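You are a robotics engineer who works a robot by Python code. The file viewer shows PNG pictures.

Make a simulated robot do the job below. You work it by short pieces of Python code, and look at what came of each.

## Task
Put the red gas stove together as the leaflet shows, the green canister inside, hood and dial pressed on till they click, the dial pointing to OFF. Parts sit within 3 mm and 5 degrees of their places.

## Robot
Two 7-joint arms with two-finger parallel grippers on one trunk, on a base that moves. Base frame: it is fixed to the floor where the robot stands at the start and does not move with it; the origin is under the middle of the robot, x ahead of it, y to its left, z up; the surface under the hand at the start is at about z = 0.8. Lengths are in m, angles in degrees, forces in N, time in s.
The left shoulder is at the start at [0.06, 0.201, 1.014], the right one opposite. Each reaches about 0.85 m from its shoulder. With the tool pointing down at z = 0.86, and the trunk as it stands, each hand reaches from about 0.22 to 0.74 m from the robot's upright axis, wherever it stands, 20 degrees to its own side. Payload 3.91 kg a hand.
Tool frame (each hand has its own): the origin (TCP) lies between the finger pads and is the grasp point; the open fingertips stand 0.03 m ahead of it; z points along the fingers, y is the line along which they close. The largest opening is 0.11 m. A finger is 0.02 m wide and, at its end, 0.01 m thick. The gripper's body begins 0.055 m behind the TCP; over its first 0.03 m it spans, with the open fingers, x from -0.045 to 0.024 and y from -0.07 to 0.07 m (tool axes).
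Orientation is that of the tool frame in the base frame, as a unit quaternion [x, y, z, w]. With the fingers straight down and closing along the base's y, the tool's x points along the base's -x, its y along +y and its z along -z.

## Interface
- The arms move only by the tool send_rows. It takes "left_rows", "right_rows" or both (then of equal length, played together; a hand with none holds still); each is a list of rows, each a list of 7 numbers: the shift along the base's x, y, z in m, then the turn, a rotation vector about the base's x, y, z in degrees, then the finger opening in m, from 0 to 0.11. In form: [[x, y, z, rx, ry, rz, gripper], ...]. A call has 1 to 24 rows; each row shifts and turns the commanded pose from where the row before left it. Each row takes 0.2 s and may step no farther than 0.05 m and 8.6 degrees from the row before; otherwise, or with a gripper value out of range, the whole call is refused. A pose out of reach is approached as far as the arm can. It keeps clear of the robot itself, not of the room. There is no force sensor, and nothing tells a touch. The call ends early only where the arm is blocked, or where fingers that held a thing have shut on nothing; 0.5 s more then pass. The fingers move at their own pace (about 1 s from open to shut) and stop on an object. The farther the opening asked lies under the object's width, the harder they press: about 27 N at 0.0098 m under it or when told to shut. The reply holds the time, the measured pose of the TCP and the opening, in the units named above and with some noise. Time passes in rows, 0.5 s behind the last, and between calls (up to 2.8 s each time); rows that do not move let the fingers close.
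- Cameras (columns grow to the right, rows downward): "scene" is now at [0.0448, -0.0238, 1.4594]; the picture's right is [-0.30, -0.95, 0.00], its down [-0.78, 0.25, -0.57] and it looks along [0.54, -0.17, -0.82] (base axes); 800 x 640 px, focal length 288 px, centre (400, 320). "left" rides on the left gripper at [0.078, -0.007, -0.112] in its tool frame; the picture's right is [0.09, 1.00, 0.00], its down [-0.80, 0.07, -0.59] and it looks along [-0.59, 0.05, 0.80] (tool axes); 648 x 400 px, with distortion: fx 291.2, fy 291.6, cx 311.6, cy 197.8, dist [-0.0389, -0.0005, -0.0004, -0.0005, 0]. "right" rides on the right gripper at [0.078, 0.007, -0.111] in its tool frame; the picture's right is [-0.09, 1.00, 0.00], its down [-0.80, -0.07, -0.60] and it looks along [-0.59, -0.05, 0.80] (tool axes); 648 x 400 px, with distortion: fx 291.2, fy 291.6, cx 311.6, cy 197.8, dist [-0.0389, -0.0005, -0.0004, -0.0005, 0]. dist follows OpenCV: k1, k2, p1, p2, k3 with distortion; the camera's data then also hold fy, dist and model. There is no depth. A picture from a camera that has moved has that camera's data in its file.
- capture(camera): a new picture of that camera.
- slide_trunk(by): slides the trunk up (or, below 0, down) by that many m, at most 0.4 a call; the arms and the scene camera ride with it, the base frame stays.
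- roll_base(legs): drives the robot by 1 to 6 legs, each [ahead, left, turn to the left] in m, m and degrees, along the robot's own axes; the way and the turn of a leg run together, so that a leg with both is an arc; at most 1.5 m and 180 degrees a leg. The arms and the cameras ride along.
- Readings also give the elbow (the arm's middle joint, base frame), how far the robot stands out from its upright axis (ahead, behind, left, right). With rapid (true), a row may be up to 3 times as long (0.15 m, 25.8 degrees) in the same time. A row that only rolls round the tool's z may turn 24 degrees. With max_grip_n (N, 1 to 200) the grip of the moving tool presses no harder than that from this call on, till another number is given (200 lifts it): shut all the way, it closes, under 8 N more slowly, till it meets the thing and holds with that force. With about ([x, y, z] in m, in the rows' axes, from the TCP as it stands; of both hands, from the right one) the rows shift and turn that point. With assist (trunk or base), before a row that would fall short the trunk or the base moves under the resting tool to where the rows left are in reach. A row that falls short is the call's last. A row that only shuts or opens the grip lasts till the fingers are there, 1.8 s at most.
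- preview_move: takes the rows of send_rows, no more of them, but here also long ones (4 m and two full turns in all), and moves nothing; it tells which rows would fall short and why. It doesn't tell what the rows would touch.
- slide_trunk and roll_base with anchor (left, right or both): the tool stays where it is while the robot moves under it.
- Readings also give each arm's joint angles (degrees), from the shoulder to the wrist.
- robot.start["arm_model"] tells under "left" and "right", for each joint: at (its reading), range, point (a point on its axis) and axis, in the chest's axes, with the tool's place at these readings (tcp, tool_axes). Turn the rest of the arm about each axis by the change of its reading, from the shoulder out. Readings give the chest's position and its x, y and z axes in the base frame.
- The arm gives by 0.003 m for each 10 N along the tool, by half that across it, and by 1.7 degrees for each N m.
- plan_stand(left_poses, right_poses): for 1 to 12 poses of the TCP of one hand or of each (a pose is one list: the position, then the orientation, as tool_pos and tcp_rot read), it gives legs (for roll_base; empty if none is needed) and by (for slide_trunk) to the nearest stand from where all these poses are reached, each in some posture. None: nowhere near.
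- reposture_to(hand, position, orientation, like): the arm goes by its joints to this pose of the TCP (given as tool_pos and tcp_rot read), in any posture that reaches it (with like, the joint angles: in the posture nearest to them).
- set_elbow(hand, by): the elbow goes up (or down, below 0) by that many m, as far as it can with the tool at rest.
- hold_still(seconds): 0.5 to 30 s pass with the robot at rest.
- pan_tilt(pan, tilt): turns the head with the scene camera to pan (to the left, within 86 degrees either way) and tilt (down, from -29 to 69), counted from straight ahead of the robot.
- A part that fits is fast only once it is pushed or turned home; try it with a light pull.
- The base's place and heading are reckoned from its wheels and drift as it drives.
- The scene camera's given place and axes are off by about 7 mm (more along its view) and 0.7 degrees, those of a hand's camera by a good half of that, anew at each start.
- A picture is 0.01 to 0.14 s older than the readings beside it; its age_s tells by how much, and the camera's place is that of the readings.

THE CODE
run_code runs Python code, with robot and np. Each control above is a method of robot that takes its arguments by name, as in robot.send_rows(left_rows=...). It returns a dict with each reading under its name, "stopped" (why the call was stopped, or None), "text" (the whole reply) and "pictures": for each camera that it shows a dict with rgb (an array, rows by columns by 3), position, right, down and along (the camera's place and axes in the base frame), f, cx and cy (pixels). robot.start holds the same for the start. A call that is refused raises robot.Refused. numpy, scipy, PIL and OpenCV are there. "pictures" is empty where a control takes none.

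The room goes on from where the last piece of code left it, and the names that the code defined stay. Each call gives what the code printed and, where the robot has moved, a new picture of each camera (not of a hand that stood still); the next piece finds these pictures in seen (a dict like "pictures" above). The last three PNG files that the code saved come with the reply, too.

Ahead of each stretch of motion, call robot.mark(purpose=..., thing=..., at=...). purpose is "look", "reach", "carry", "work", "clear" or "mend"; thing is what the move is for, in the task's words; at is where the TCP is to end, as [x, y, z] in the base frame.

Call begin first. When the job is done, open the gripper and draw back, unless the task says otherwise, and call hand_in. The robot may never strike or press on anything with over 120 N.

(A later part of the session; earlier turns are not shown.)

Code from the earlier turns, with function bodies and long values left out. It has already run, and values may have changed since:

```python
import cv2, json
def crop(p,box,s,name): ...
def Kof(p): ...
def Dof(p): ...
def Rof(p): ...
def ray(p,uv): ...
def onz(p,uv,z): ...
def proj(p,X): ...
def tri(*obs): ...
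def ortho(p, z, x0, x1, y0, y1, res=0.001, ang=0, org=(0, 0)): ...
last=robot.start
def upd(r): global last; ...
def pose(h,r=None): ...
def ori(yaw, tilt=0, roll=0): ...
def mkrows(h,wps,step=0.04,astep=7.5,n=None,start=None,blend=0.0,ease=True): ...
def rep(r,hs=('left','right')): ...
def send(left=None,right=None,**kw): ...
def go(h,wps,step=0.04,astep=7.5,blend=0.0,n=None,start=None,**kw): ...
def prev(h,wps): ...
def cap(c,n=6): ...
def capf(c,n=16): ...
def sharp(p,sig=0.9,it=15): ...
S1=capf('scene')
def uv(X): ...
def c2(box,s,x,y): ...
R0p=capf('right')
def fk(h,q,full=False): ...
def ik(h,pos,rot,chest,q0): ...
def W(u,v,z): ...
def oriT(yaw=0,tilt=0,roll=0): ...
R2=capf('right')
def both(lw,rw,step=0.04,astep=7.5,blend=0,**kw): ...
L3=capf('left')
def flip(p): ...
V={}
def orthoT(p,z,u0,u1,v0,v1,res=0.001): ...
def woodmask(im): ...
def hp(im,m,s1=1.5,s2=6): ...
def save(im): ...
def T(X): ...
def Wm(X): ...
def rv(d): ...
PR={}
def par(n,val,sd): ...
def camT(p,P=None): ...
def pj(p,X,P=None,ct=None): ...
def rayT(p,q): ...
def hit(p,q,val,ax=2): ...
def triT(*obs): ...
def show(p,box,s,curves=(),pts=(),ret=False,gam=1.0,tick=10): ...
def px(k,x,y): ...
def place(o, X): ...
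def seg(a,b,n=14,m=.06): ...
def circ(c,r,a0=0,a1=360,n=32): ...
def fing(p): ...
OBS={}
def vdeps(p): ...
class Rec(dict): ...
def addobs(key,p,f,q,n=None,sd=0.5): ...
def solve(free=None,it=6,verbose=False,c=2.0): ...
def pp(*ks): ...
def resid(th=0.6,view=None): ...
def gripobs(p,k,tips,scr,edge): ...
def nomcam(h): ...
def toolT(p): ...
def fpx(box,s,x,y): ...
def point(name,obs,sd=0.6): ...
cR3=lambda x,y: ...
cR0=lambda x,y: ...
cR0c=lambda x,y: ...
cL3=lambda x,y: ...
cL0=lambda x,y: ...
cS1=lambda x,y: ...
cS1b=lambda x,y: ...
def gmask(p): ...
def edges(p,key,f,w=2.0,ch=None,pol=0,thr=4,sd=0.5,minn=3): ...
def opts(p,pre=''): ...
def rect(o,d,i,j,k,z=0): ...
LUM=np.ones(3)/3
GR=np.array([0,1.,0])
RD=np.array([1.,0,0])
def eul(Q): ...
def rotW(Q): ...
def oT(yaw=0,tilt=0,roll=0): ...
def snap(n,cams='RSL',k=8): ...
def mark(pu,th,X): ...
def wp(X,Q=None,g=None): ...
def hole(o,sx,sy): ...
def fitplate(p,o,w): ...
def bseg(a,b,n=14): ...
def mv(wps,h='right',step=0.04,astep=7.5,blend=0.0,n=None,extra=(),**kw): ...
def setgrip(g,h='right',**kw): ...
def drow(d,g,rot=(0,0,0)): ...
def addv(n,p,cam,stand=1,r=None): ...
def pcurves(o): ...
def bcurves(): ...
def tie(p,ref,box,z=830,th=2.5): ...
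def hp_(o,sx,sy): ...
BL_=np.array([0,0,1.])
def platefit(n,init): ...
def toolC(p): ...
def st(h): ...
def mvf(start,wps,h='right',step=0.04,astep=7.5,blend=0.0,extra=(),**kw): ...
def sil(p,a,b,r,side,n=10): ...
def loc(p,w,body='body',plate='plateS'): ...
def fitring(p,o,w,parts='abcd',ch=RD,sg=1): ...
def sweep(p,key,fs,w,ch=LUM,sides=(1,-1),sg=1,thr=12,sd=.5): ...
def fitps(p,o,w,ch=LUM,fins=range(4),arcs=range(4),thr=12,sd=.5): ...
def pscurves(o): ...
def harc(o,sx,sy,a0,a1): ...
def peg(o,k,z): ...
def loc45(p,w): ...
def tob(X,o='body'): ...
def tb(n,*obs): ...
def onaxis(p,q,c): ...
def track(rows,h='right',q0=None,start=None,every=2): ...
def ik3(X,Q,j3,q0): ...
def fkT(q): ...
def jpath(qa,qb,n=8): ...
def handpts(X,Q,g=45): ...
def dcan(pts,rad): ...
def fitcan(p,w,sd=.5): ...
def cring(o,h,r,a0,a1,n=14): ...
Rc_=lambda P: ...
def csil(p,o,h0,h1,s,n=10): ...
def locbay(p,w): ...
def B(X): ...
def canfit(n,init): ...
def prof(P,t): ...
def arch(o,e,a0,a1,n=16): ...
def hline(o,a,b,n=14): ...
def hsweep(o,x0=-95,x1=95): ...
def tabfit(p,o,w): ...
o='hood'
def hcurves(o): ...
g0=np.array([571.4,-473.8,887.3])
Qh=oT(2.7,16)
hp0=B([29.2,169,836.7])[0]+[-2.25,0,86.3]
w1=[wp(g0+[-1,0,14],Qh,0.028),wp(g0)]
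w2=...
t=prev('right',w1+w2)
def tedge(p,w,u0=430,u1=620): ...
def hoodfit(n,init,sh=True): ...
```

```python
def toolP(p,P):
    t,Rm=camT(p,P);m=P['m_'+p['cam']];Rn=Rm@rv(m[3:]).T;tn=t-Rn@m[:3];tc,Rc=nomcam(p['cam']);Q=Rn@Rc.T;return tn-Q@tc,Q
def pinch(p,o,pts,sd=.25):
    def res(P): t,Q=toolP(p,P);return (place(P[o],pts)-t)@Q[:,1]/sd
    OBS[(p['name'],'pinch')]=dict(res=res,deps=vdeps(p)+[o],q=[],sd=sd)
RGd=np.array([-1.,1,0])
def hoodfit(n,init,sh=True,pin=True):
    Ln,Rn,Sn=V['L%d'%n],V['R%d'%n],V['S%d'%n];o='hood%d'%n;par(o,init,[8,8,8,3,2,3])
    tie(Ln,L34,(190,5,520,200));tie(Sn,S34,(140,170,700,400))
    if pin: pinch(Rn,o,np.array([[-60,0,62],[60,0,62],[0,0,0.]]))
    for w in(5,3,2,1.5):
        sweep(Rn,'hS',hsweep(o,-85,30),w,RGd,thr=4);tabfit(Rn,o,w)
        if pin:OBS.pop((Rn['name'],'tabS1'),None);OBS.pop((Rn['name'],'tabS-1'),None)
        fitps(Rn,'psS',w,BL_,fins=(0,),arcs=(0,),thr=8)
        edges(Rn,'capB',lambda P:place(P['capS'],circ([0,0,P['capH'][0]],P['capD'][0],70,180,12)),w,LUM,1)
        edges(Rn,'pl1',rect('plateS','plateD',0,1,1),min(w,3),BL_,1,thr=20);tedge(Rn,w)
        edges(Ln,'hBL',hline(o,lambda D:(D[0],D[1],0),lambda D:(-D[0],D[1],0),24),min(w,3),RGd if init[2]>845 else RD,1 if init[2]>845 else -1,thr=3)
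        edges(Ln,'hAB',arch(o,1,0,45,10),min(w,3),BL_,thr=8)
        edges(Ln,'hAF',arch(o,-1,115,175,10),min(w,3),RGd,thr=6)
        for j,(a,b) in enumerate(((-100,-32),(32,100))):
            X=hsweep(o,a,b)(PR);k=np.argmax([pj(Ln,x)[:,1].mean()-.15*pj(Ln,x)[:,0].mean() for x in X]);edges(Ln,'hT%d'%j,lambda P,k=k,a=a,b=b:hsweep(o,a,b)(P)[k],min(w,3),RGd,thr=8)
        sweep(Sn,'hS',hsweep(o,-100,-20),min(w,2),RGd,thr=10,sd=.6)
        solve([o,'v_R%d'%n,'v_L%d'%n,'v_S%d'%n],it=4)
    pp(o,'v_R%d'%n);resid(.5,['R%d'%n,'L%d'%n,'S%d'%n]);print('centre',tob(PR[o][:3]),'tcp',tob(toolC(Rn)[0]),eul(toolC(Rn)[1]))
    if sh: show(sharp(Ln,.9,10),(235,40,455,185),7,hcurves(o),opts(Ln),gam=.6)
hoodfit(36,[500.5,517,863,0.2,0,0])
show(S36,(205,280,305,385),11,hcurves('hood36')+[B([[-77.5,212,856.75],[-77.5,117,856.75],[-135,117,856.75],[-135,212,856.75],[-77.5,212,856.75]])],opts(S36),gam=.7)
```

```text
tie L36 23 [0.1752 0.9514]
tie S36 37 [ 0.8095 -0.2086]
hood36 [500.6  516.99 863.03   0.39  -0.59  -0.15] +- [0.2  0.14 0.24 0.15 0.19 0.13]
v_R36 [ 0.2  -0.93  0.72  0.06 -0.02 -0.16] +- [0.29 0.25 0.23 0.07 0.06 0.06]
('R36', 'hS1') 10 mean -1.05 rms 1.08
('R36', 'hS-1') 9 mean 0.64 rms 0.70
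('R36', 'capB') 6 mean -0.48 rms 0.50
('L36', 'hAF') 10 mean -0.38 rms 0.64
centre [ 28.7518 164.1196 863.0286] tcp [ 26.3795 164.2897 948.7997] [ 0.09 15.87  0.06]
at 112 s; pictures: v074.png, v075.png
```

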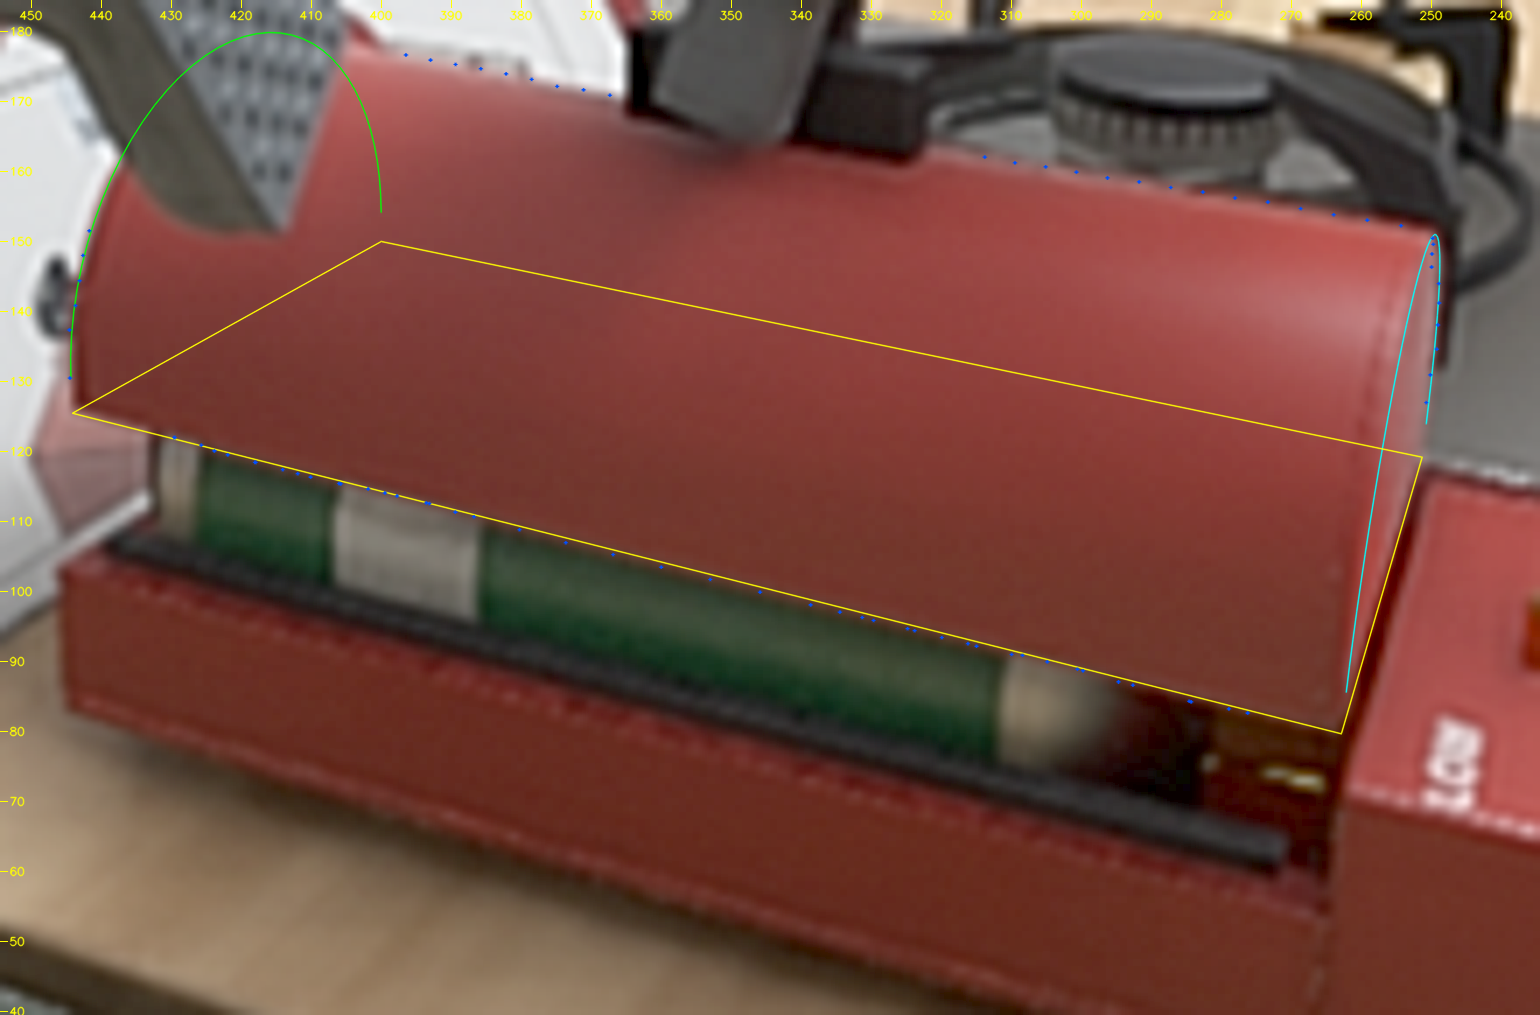

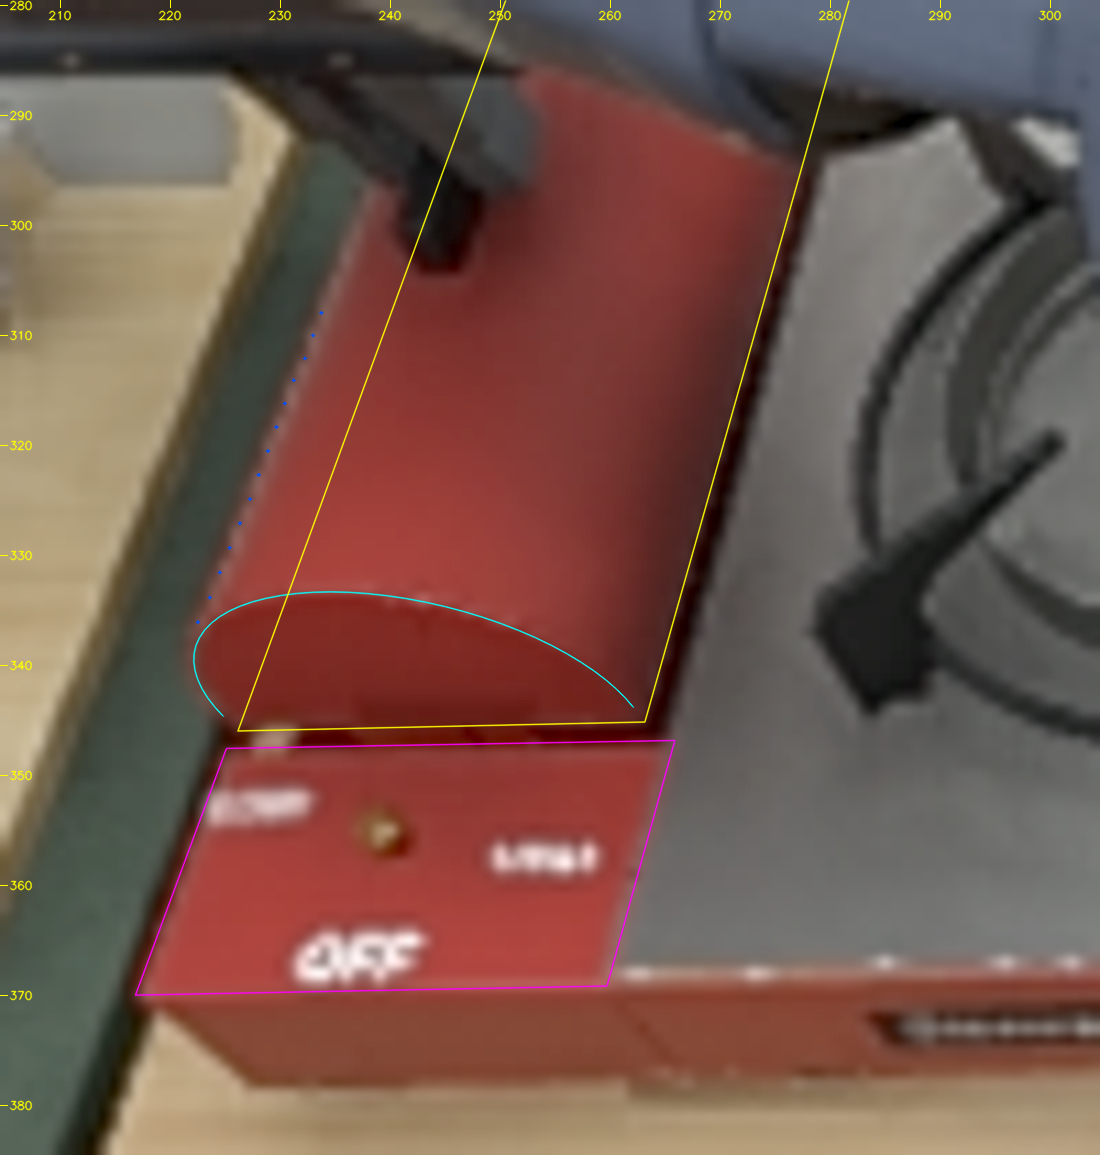

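```python
r=send(right=[drow([0.45,4.7,-1],0,[0.15,0,0.2]),drow([0,0.2,-4],0),drow([0,0,-6],0),drow([0,0,-5],0),drow([0,0,-3],0)])
snap(37)
hoodfit(37,[501,521.9,845,0.43,0,0])
```

```text
t 112.8 stopped None base [0.0445, 0.1609, -0.0] chest [0.0499, 0.1615, 1.0135]
  right [0.6246 0.3638 0.9324] yaw,tilt,roll [-15.45  15.78   0.05] gap 0.0095 J [-39.4, 81.2, 18.6, 25.8, -46.8, 82.6, 66.0]
R37 tool [498.9  522.94 933.26] [ 0.63 15.88  0.08] gap 0.0095
L37 tool [411.62 681.03 989.33] [-74.78  42.26  -0.15] gap 0.1101
tie L37 22 [0.1128 0.3814]
tie S37 42 [ 0.8564 -0.2162]
hood37 [500.8  522.77 846.08   1.25  -0.84  -0.02] +- [0.22 0.14 0.23 0.16 0.23 0.15]
v_R37 [-0.   -1.09  0.63  0.11 -0.06 -0.07] +- [0.28 0.25 0.22 0.07 0.06 0.07]
('R37', 'pinch') 3 mean 0.49 rms 0.82
('R37', 'hS1') 9 mean -0.82 rms 0.90
('R37', 'hS-1') 9 mean 0.52 rms 0.66
('R37', 'capB') 4 mean -0.69 rms 0.70
('R37', 'pl1') 10 mean 0.04 rms 0.70
('L37', 'hAF') 10 mean -0.48 rms 0.59
centre [ 28.9953 169.8894 846.0828] tcp [ 26.7704 169.9998 931.8319] [ 0.65 15.76 -0.01]
at 113 s; pictures: scene, right, v076.png
```

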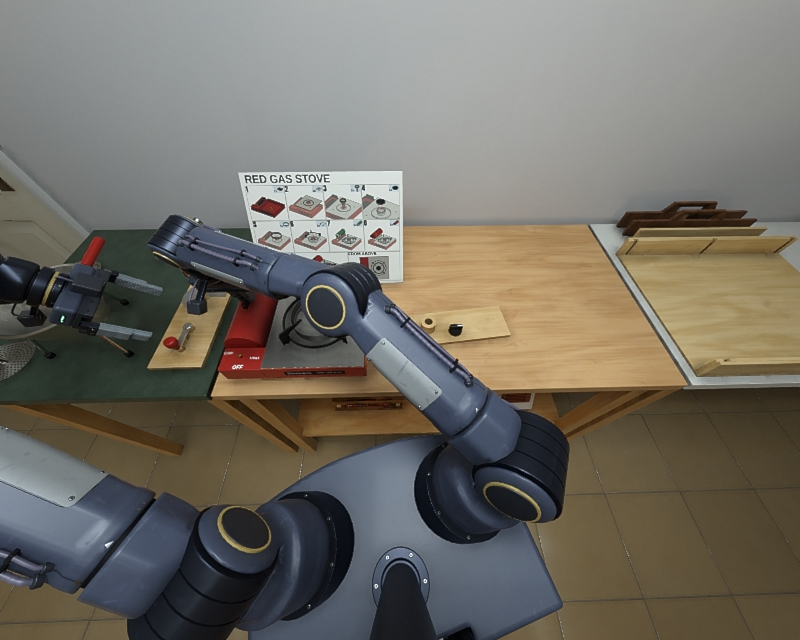

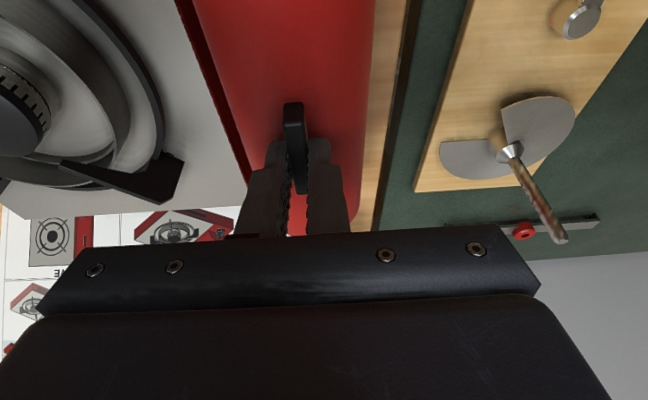

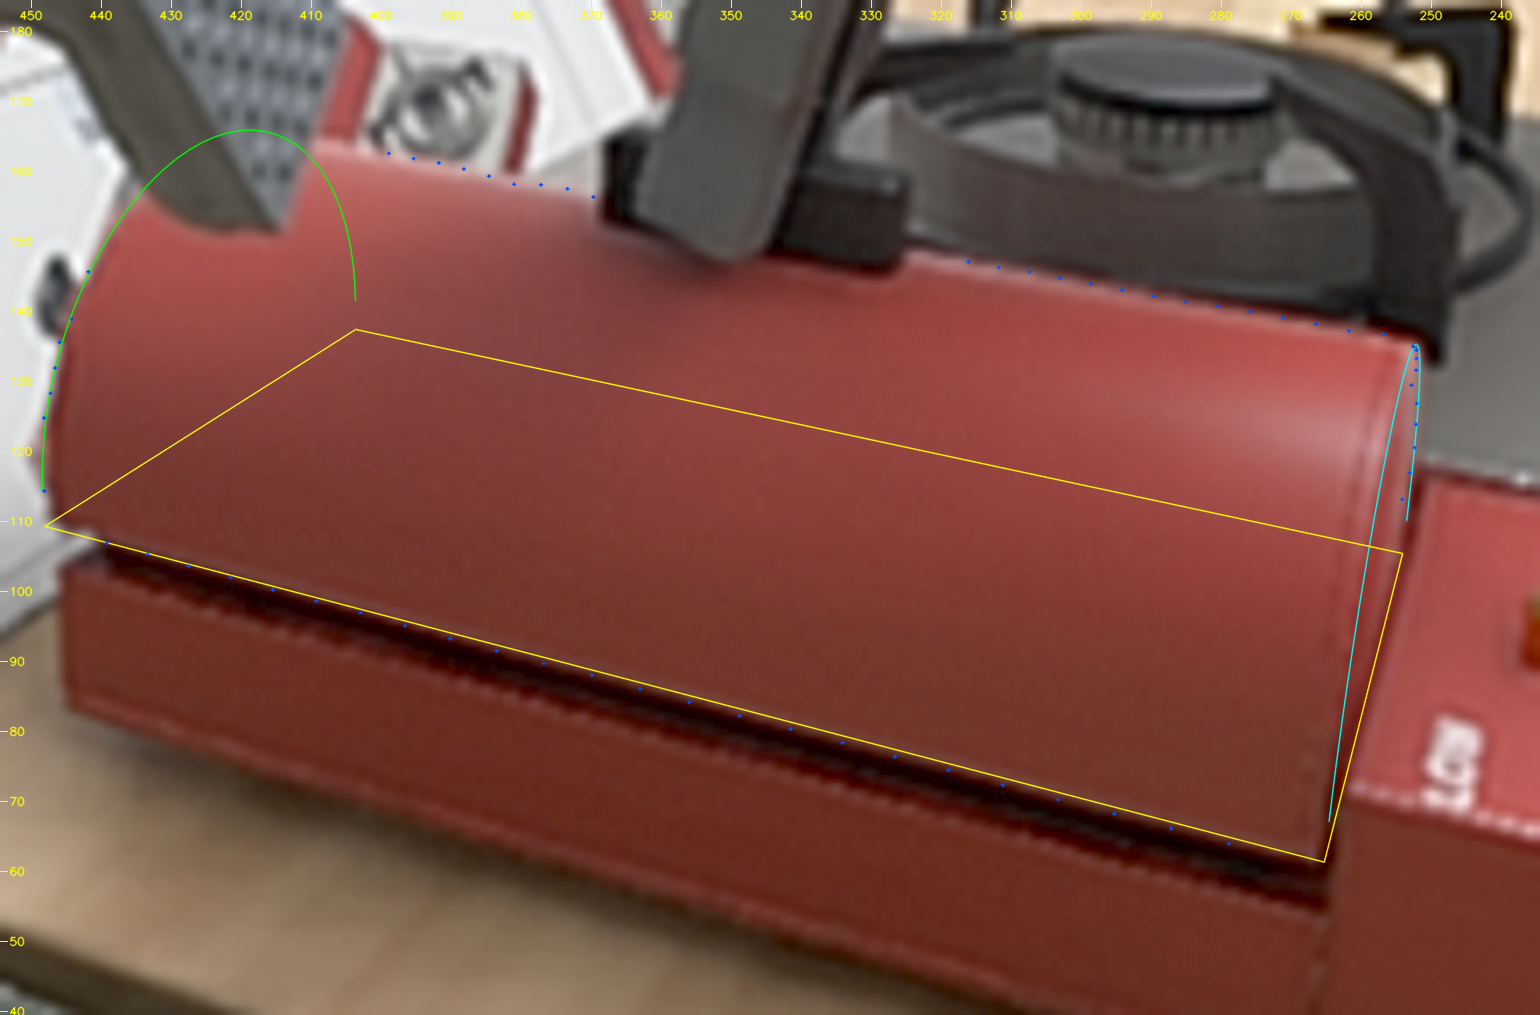

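```python
r=send(right=[drow([0.1,-0.8,-2],0,[0.2,0,-0.45]),drow([0,0,-2.5],0),drow([0,0,-3],0),drow([0,0,-3],0)])
snap(38)
hoodfit(38,[501,521.9,839,0.43,0,0])
```

```text
t 114.0 stopped None base [0.0445, 0.1609, -0.0] chest [0.0498, 0.1616, 1.0136]
  right [0.6236 0.3631 0.9246] yaw,tilt,roll [-16.11  16.19   0.55] gap 0.0095 J [-38.8, 80.4, 18.2, 29.0, -47.0, 80.3, 68.1]
R38 tool [496.98 522.76 925.39] [-0.09 16.13  0.57] gap 0.0095
L38 tool [411.58 681.22 989.25] [-74.78  42.27  -0.14] gap 0.1101
tie L38 18 [0.1795 0.6959]
tie S38 45 [ 0.9389 -0.187 ]
hood38 [500.01 522.5  838.33   1.04  -1.08  -0.18] +- [0.24 0.15 0.24 0.17 0.28 0.16]
v_R38 [-0.43 -0.62  1.04  0.   -0.09 -0.14] +- [0.27 0.25 0.22 0.07 0.06 0.07]
('R38', 'pinch') 3 mean 0.86 rms 1.41
('R38', 'hS1') 6 mean -0.90 rms 0.95
('R38', 'hS-1') 9 mean 0.36 rms 0.59
('R38', 'pstop01') 7 mean -0.61 rms 0.63
('L38', 'hBL') 7 mean -0.91 rms 0.93
('L38', 'hAF') 7 mean -0.73 rms 0.82
('S38', 'hS1') 3 mean 0.82 rms 0.88
centre [ 28.2062 169.625  838.3333] tcp [ 25.5679 169.254  924.2574] [-0.03 16.12  0.4 ]
at 114 s; pictures: scene, right, v077.png
```

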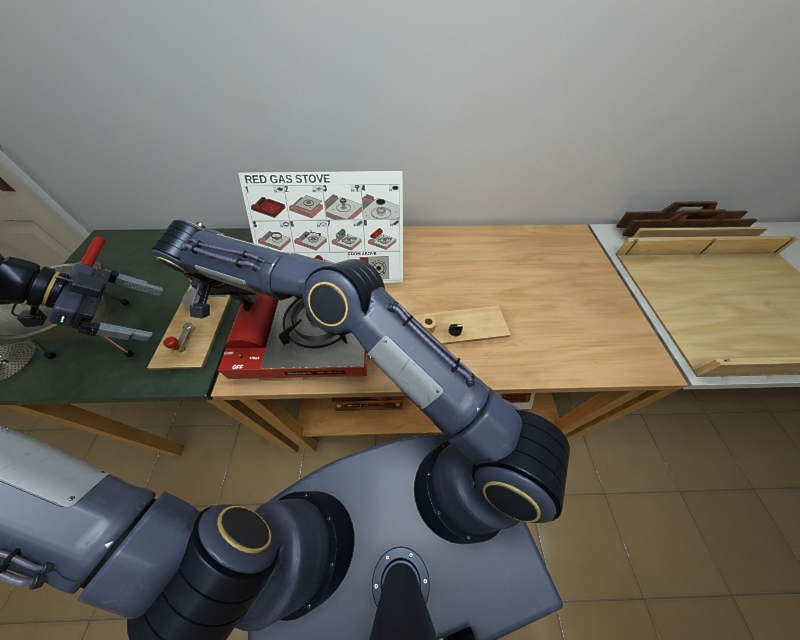

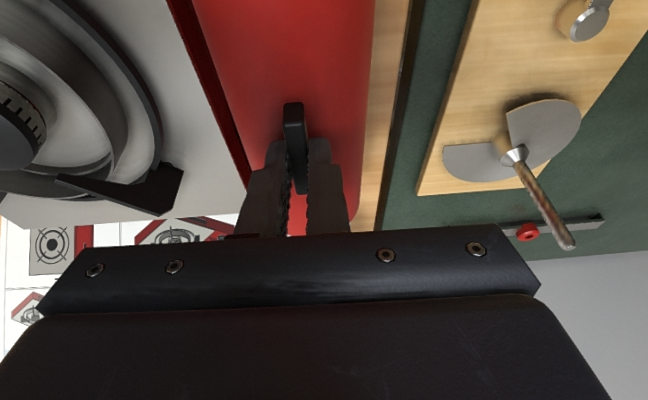

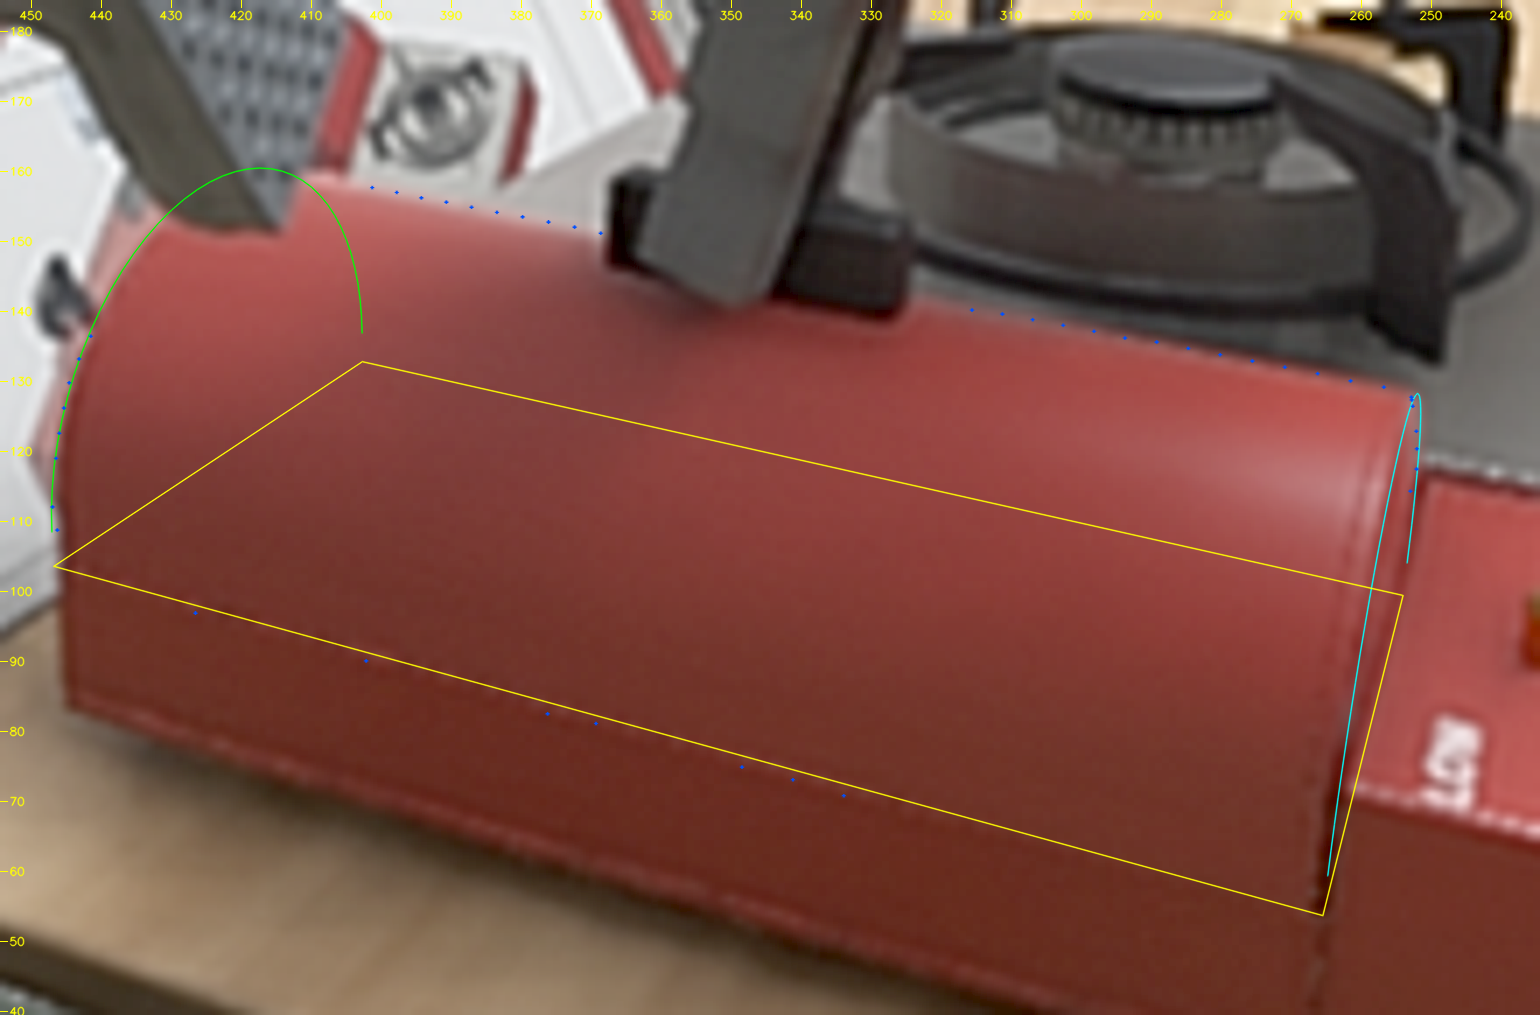

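```python
mark('work','hood',[498.5,522,923])
r=send(right=[drow([0.5,0,-3],0),drow([0.5,0,-3],0),drow([0.4,0,-3],0),drow([0,0,0],0)])
snap(39)
r=send(right=[drow([-0.7,0,5],0),drow([-0.5,0,6],0),drow([0,0,4.5],0)])
snap(40)
def Lrow(ns,box=(235,45,455,165),s=4.6,gam=.6): save(np.vstack([show(sharp(V['L%d'%n],.9,8),box,s,ret=True,gam=gam) for n in ns]))
def shift(a,b,box):
    g=lambda x:np.log(x['flt'].mean(-1)+10).astype('f4')[box[1]:box[3],box[0]:box[2]]
    M=np.eye(2,3,dtype='f4');cv2.findTransformECC(g(a),g(b),M,cv2.MOTION_TRANSLATION,(3,60,1e-6),None,1);return np.round(M[:,2],2)
for n in(39,40): print(n,'hood top',shift(L38,V['L%d'%n],(262,122,318,140)),'finger',shift(L38,V['L%d'%n],(325,160,362,200)),'console',shift(L38,V['L%d'%n],(200,50,250,112)),'body end',shift(L38,V['L%d'%n],(425,65,455,98)),'leaflet',shift(L38,V['L%d'%n],(455,100,500,170)))
Lrow([39,40])
```

```text
t 114.8 stopped None base [0.0444, 0.1609, -0.0] chest [0.0485, 0.1611, 1.0133]
  right [0.6235 0.3631 0.9245] yaw,tilt,roll [-16.27  16.49   0.85] gap 0.0096 J [-38.8, 80.6, 18.0, 28.9, -47.0, 80.0, 68.1]
R39 tool [498.51 522.94 924.94] [-0.15 16.45  0.95] gap 0.0096
L39 tool [410.29 681.03 988.49] [-74.89  42.33  -0.  ] gap 0.1101
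t 115.6 stopped None base [0.0445, 0.1609, -0.0] chest [0.0484, 0.1609, 1.0134]
  right [0.6237 0.3632 0.9245] yaw,tilt,roll [-16.08  16.22   0.32] gap 0.0095 J [-39.1, 80.5, 17.8, 28.7, -46.8, 80.6, 67.9]
R40 tool [497.49 521.42 924.36] [ 0.01 16.27  0.34] gap 0.0095
L40 tool [411.31 681.87 988.39] [-74.8   42.29  -0.11] gap 0.1101
39 hood top [ 0.91 -0.05] finger [ 0.59 -0.23] console [ 0.56 -0.43] body end [ 0.49 -0.15] leaflet [ 0.67 -0.29]
40 hood top [2.44 1.53] finger [-0.22  0.03] console [-0.47  0.09] body end [-0.06  0.34] leaflet [0.07 0.44]
at 116 s; pictures: scene, v078.png
```

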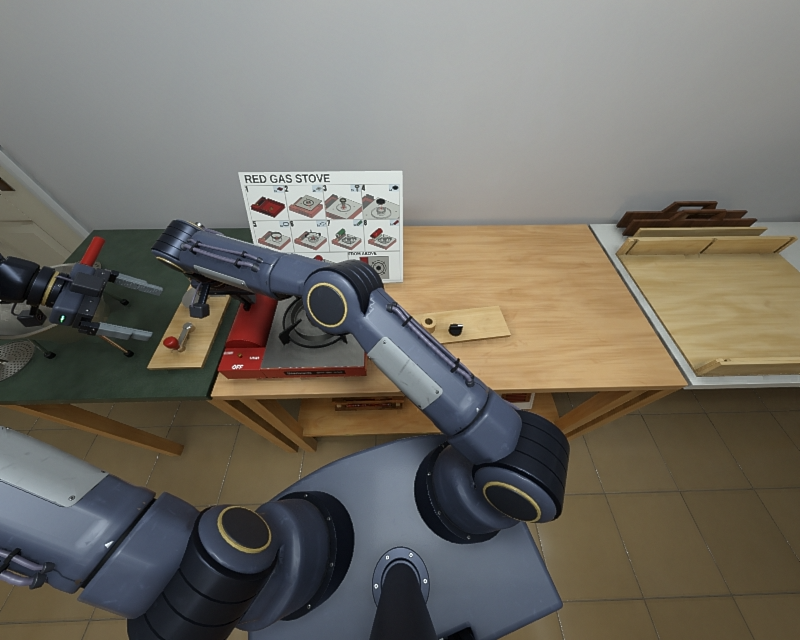

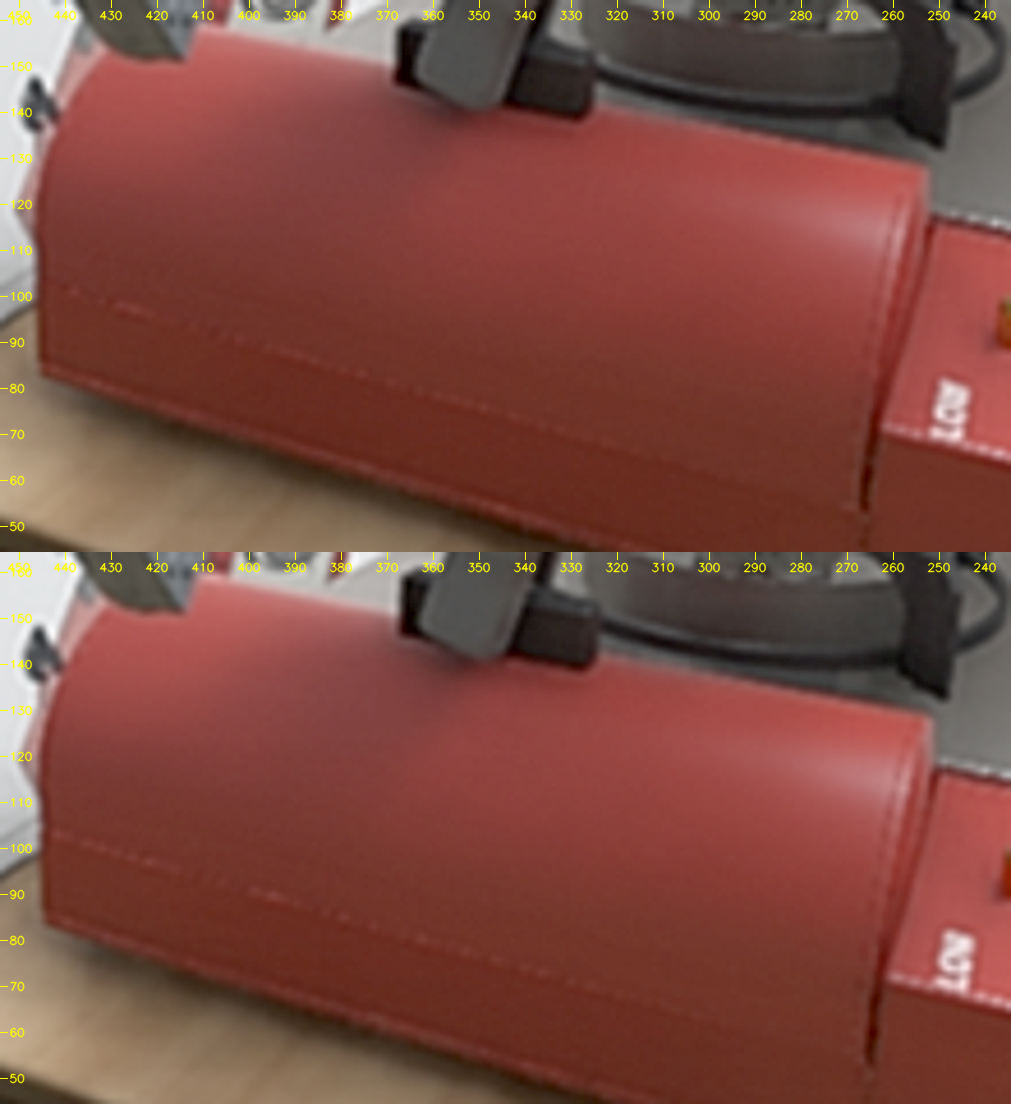

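```python
r=send(right=[drow([0,0,2.2],0)])
snap(41)
for n in(41,): print(n,'finger',shift(L38,V['L%d'%n],(325,160,362,200)),'console',shift(L38,V['L%d'%n],(200,50,250,112)),'body end',shift(L38,V['L%d'%n],(425,65,455,98)),'leaflet',shift(L38,V['L%d'%n],(455,100,500,170)))
print('tab in hand',shift(R38,R41,(275,92,312,132)))
Lrow([40,41])
```

```text
t 116.4 stopped None base [0.0445, 0.1609, -0.0] chest [0.0484, 0.1607, 1.0139]
  right [0.6247 0.3628 0.9314] yaw,tilt,roll [-16.2   15.83   0.52] gap 0.0095 J [-39.1, 80.5, 18.1, 27.5, -46.5, 81.5, 67.2]
R41 tool [500.11 521.53 931.65] [-0.08 15.95  0.44] gap 0.0095
L41 tool [411.1  681.6  988.68] [-74.82  42.28  -0.07] gap 0.1101
41 finger [1.74 0.77] console [-0.22 -0.31] body end [-0.26 -0.09] leaflet [ 0.02 -0.11]
tab in hand [0.03 0.11]
at 116 s; pictures: scene, right, v079.png
```

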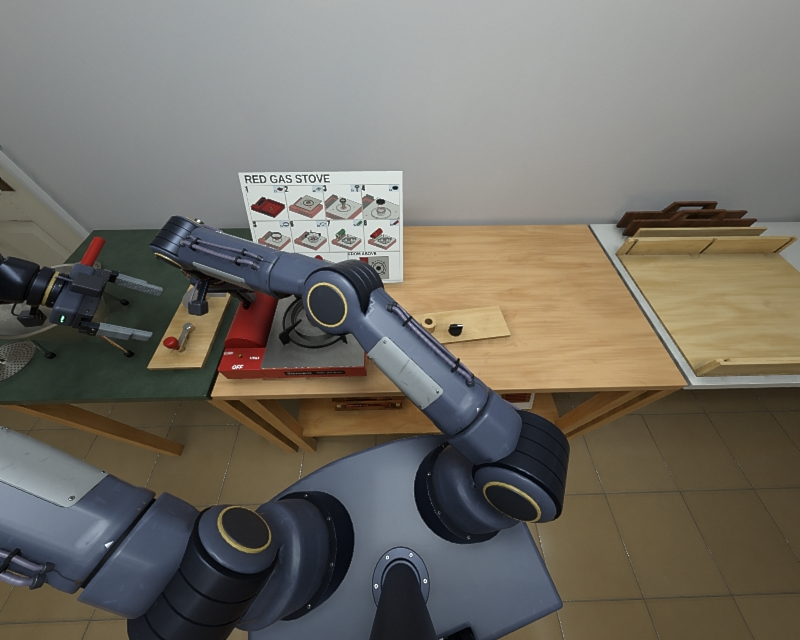

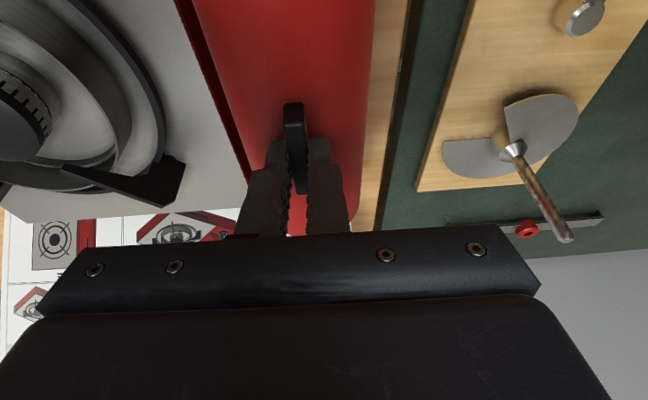

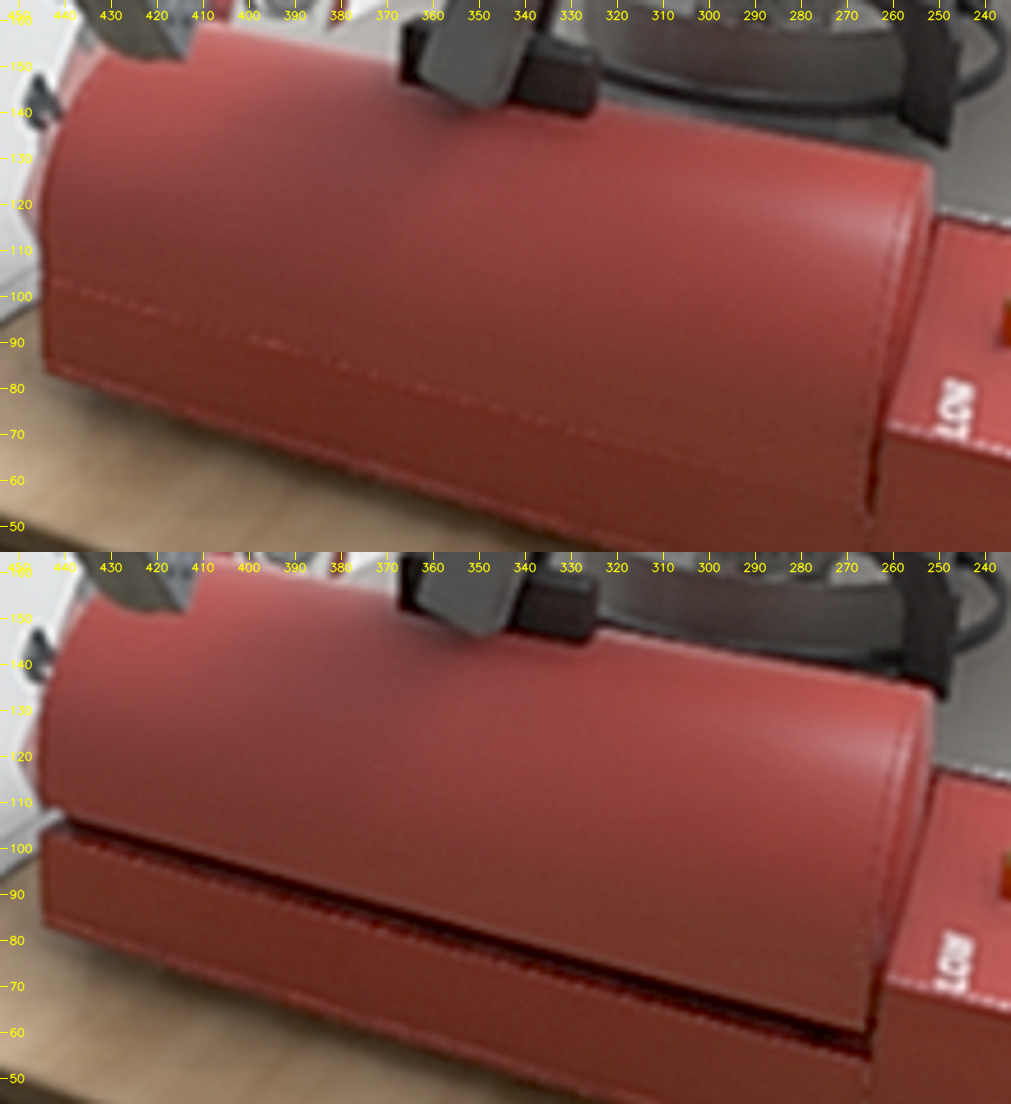

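```python
mark('mend','hood',[498.5,522,923])
r=send(right=[drow([0,0,6],0),drow([0,0,9],0),drow([0,0,4],0),drow([0,0,0],0,[-0.3,0,0.3]),drow([0,0,-6],0),drow([0,0,-8],0),drow([0,0,-6],0),drow([0,0,-4],0),drow([0,0,-3.7],0)])
snap(42)
z42=(toolT(R42)[0][2]+last['right_tool_pos'][2]*1000)/2;print(z42)
if z42<926.2:
    mark('work','hood',[498.5,522,923])
    r=send(right=[drow([0.4,0,-3],0),drow([0.4,0,-3],0),drow([0.4,0,-3],0),drow([0,0,0],0)])
    snap(43)
    r=send(right=[drow([-0.7,0,5],0),drow([-0.5,0,5.5],0),drow([0,0,3.3],0)])
    snap(44)
    Lrow([43,44])
else: Lrow([40,42])
```

```text
t 118.4 stopped None base [0.0444, 0.1608, -0.0] chest [0.0491, 0.1606, 1.0138]
  right [0.6223 0.3615 0.9297] yaw,tilt,roll [-16.18  16.34   0.23] gap 0.0095 J [-39.4, 80.7, 17.2, 27.7, -46.3, 81.2, 67.5]
R42 tool [498.25 521.29 929.68] [-0.12 16.38  0.19] gap 0.0095
L42 tool [410.69 681.06 987.58] [-74.89  42.28  -0.06] gap 0.1101
929.6921063974066
at 118 s; pictures: scene, v080.png
```

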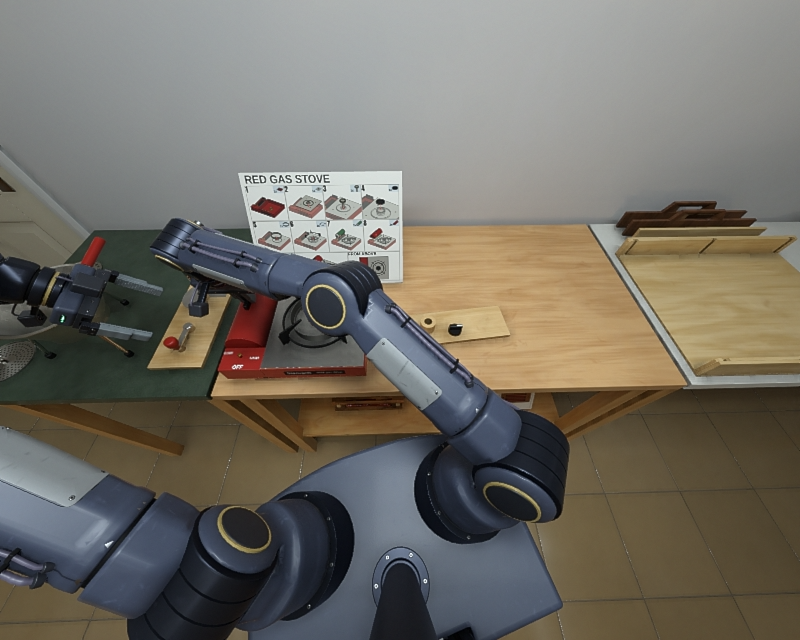

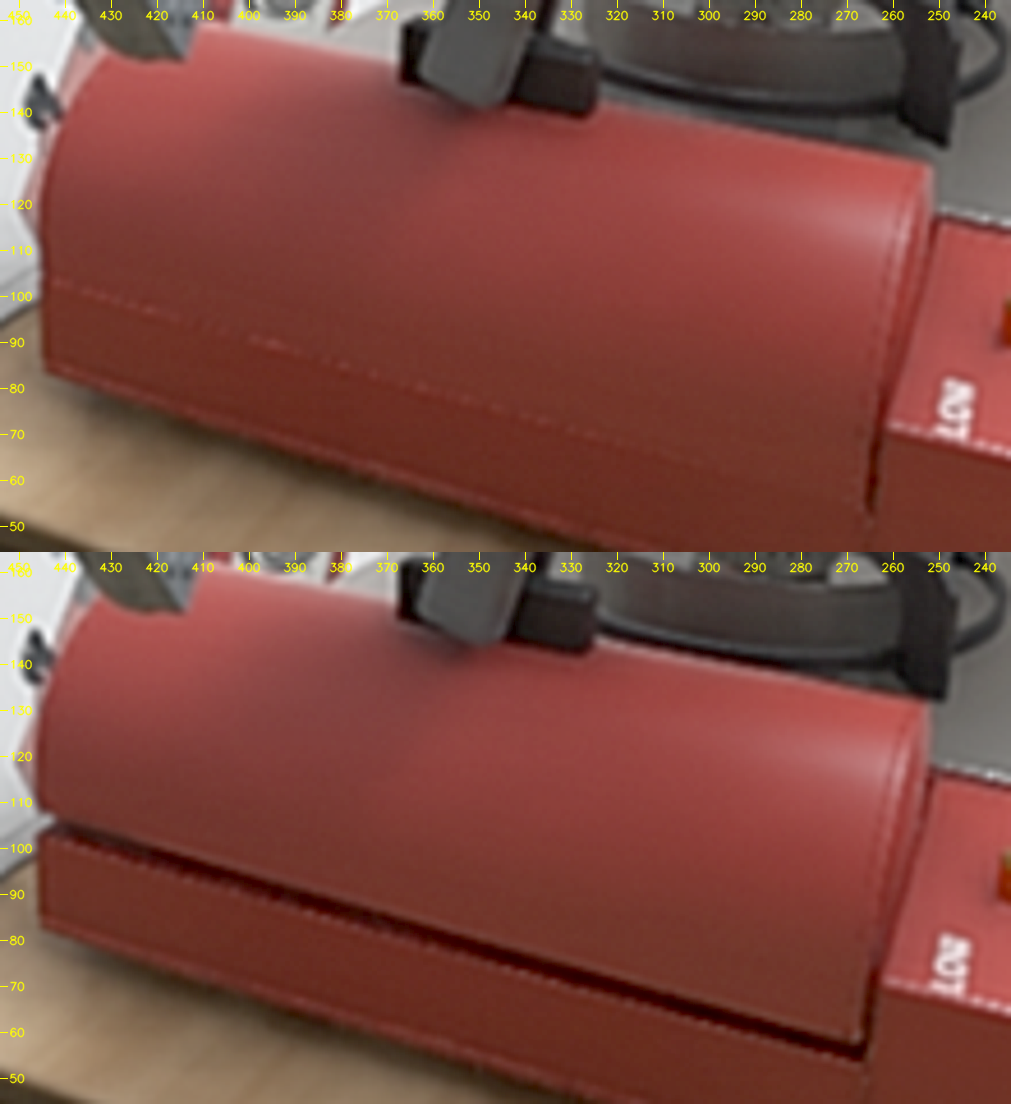

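```python
def locR(Rn):
    for w in(4,2,1.5):
        fitps(Rn,'psS',w,BL_,fins=(0,),arcs=(0,),thr=8)
        edges(Rn,'capB',lambda P:place(P['capS'],circ([0,0,P['capH'][0]],P['capD'][0],70,180,12)),w,LUM,1)
        edges(Rn,'pl1',rect('plateS','plateD',0,1,1),min(w,3),BL_,1,thr=20);tedge(Rn,w)
        edges(Rn,'pl2',lambda P:place(P['plateS'],seg((90,P['plateD'][1],0),(-40,P['plateD'][1],0),14)),w,BL_,-1,thr=8)
        solve(['v_'+Rn['name']],it=4)
    t,Q=toolC(Rn);return t,Q
t40,Q40=locR(R40);hl=(B([29.2,169,837])[0]-t40)@Q40
for p in(R37,R38,R39,R40,R41,R42):
    t,Q=locR(p);print(p['name'],'tcp',np.round(tob(t),2),eul(Q),'hood',np.round(tob(t+Q@hl),2),'in hand',shift(R40,p,(275,92,312,132)))
for n in(38,39,41,42): print(n,'hood front',shift(L40,V['L%d'%n],(246,118,262,126)),'console',shift(L40,V['L%d'%n],(200,50,250,112)),'leaflet',shift(L40,V['L%d'%n],(455,100,500,170)))
save(np.hstack([show(V['S%d'%n],(210,295,285,375),10,ret=True,gam=.7) for n in(40,42)]))
```

```text
R37 tcp [ 26.76 170.03 931.83] [ 0.66 15.75 -0.01] hood [ 29.87 169.37 844.77] in hand [-0.   -0.37]
R38 tcp [ 25.57 169.25 924.26] [-0.03 16.12  0.41] hood [ 29.23 169.16 837.22] in hand [ 0.02 -0.2 ]
R39 tcp [ 25.33 169.1  924.11] [-0.04 16.39  0.73] hood [ 29.41 169.49 837.1 ] in hand [-0.08  0.15]
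R40 tcp [ 25.27 169.34 924.02] [ 0.19 16.29  0.23] hood [ 29.2 169.  837. ] in hand [-0. -0.]
R41 tcp [ 26.41 168.63 930.53] [ 0.04 15.83  0.33] hood [ 29.63 168.43 843.47] in hand [ 0.08 -0.12]
R42 tcp [ 25.68 168.06 928.17] [ 0.02 16.32  0.04] hood [ 29.66 167.44 841.15] in hand [0.13 0.03]
Traceback (most recent call last):
  File "code71", line 13, in <module>
    for n in(38,39,41,42): print(n,'hood front',shift(L40,V['L%d'%n],(246,118,262,126)),'console',shift(L40,V['L%d'%n],(200,50,250,112)),'leaflet',shift(L40,V['L%d'%n],(455,100,500,170)))
                                                ~~~~~^^^^^^^^^^^^^^^^^^^^^^^^^^^^^^^^^^
  File "code68", line 10, in shift
    M=np.eye(2,3,dtype='f4');cv2.findTransformECC(g(a),g(b),M,cv2.MOTION_TRANSLATION,(3,60,1e-6),None,1);return np.round(M[:,2],2)
                             ~~~~~~~~~~~~~~~~~~~~^^^^^^^^^^^^^^^^^^^^^^^^^^^^^^^^^^^^^^^^^^^^^^^^^^^^^^^
cv2.error: OpenCV(4.12.0) /io/opencv/modules/video/src/ecc.cpp:574: error: (-7:Iterations do not converge) NaN encountered. in function 'findTransformECC'
at 118 s; pictures: none, as the robot has not moved
```

```python
r=send(right=[drow([0,0,6],0),drow([0,0.3,4.5],0),drow([-0.35,1.3,0],0,[0,0,0.2]),drow([0,0,-3],0),drow([0,0,-3.5],0),drow([0,0,-4],0)])
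snap(43)
t,Q=locR(R43);print('tcp',np.round(tob(t),2),eul(Q),'hood',np.round(tob(t+Q@hl),2))
if t[2]<925.5:
    mark('work','hood',[498.5,522,923])
    r=send(right=[drow([0.4,0,-3],0),drow([0.4,0,-3],0),drow([0.4,0,-3],0),drow([0,0,0],0)])
    snap(44)
    r=send(right=[drow([-0.7,0,5],0),drow([-0.5,0,5.5],0),drow([0,0,3.3],0)])
    snap(45)
    for p in(R44,R45): t,Q=locR(p);print('tcp',np.round(tob(t),2),eul(Q),'hood',np.round(tob(t+Q@hl),2))
    Lrow([44,45])
else: Lrow([40,43])
```

```text
t 119.7 stopped None base [0.0445, 0.1609, -0.0] chest [0.0484, 0.1624, 1.0134]
  right [0.6244 0.3645 0.9304] yaw,tilt,roll [-15.8   16.     0.13] gap 0.0095 J [-39.6, 81.3, 17.3, 26.2, -45.9, 81.7, 66.3]
R43 tool [498.37 524.88 930.02] [ 0.5  16.14  0.32] gap 0.0095
L43 tool [410.92 680.78 991.04] [-74.93  42.35   0.02] gap 0.1101
tcp [ 25.96 171.19 928.67] [ 0.58 16.08  0.13] hood [ 29.56 170.74 841.63]
at 120 s; pictures: scene, right, v081.png
```

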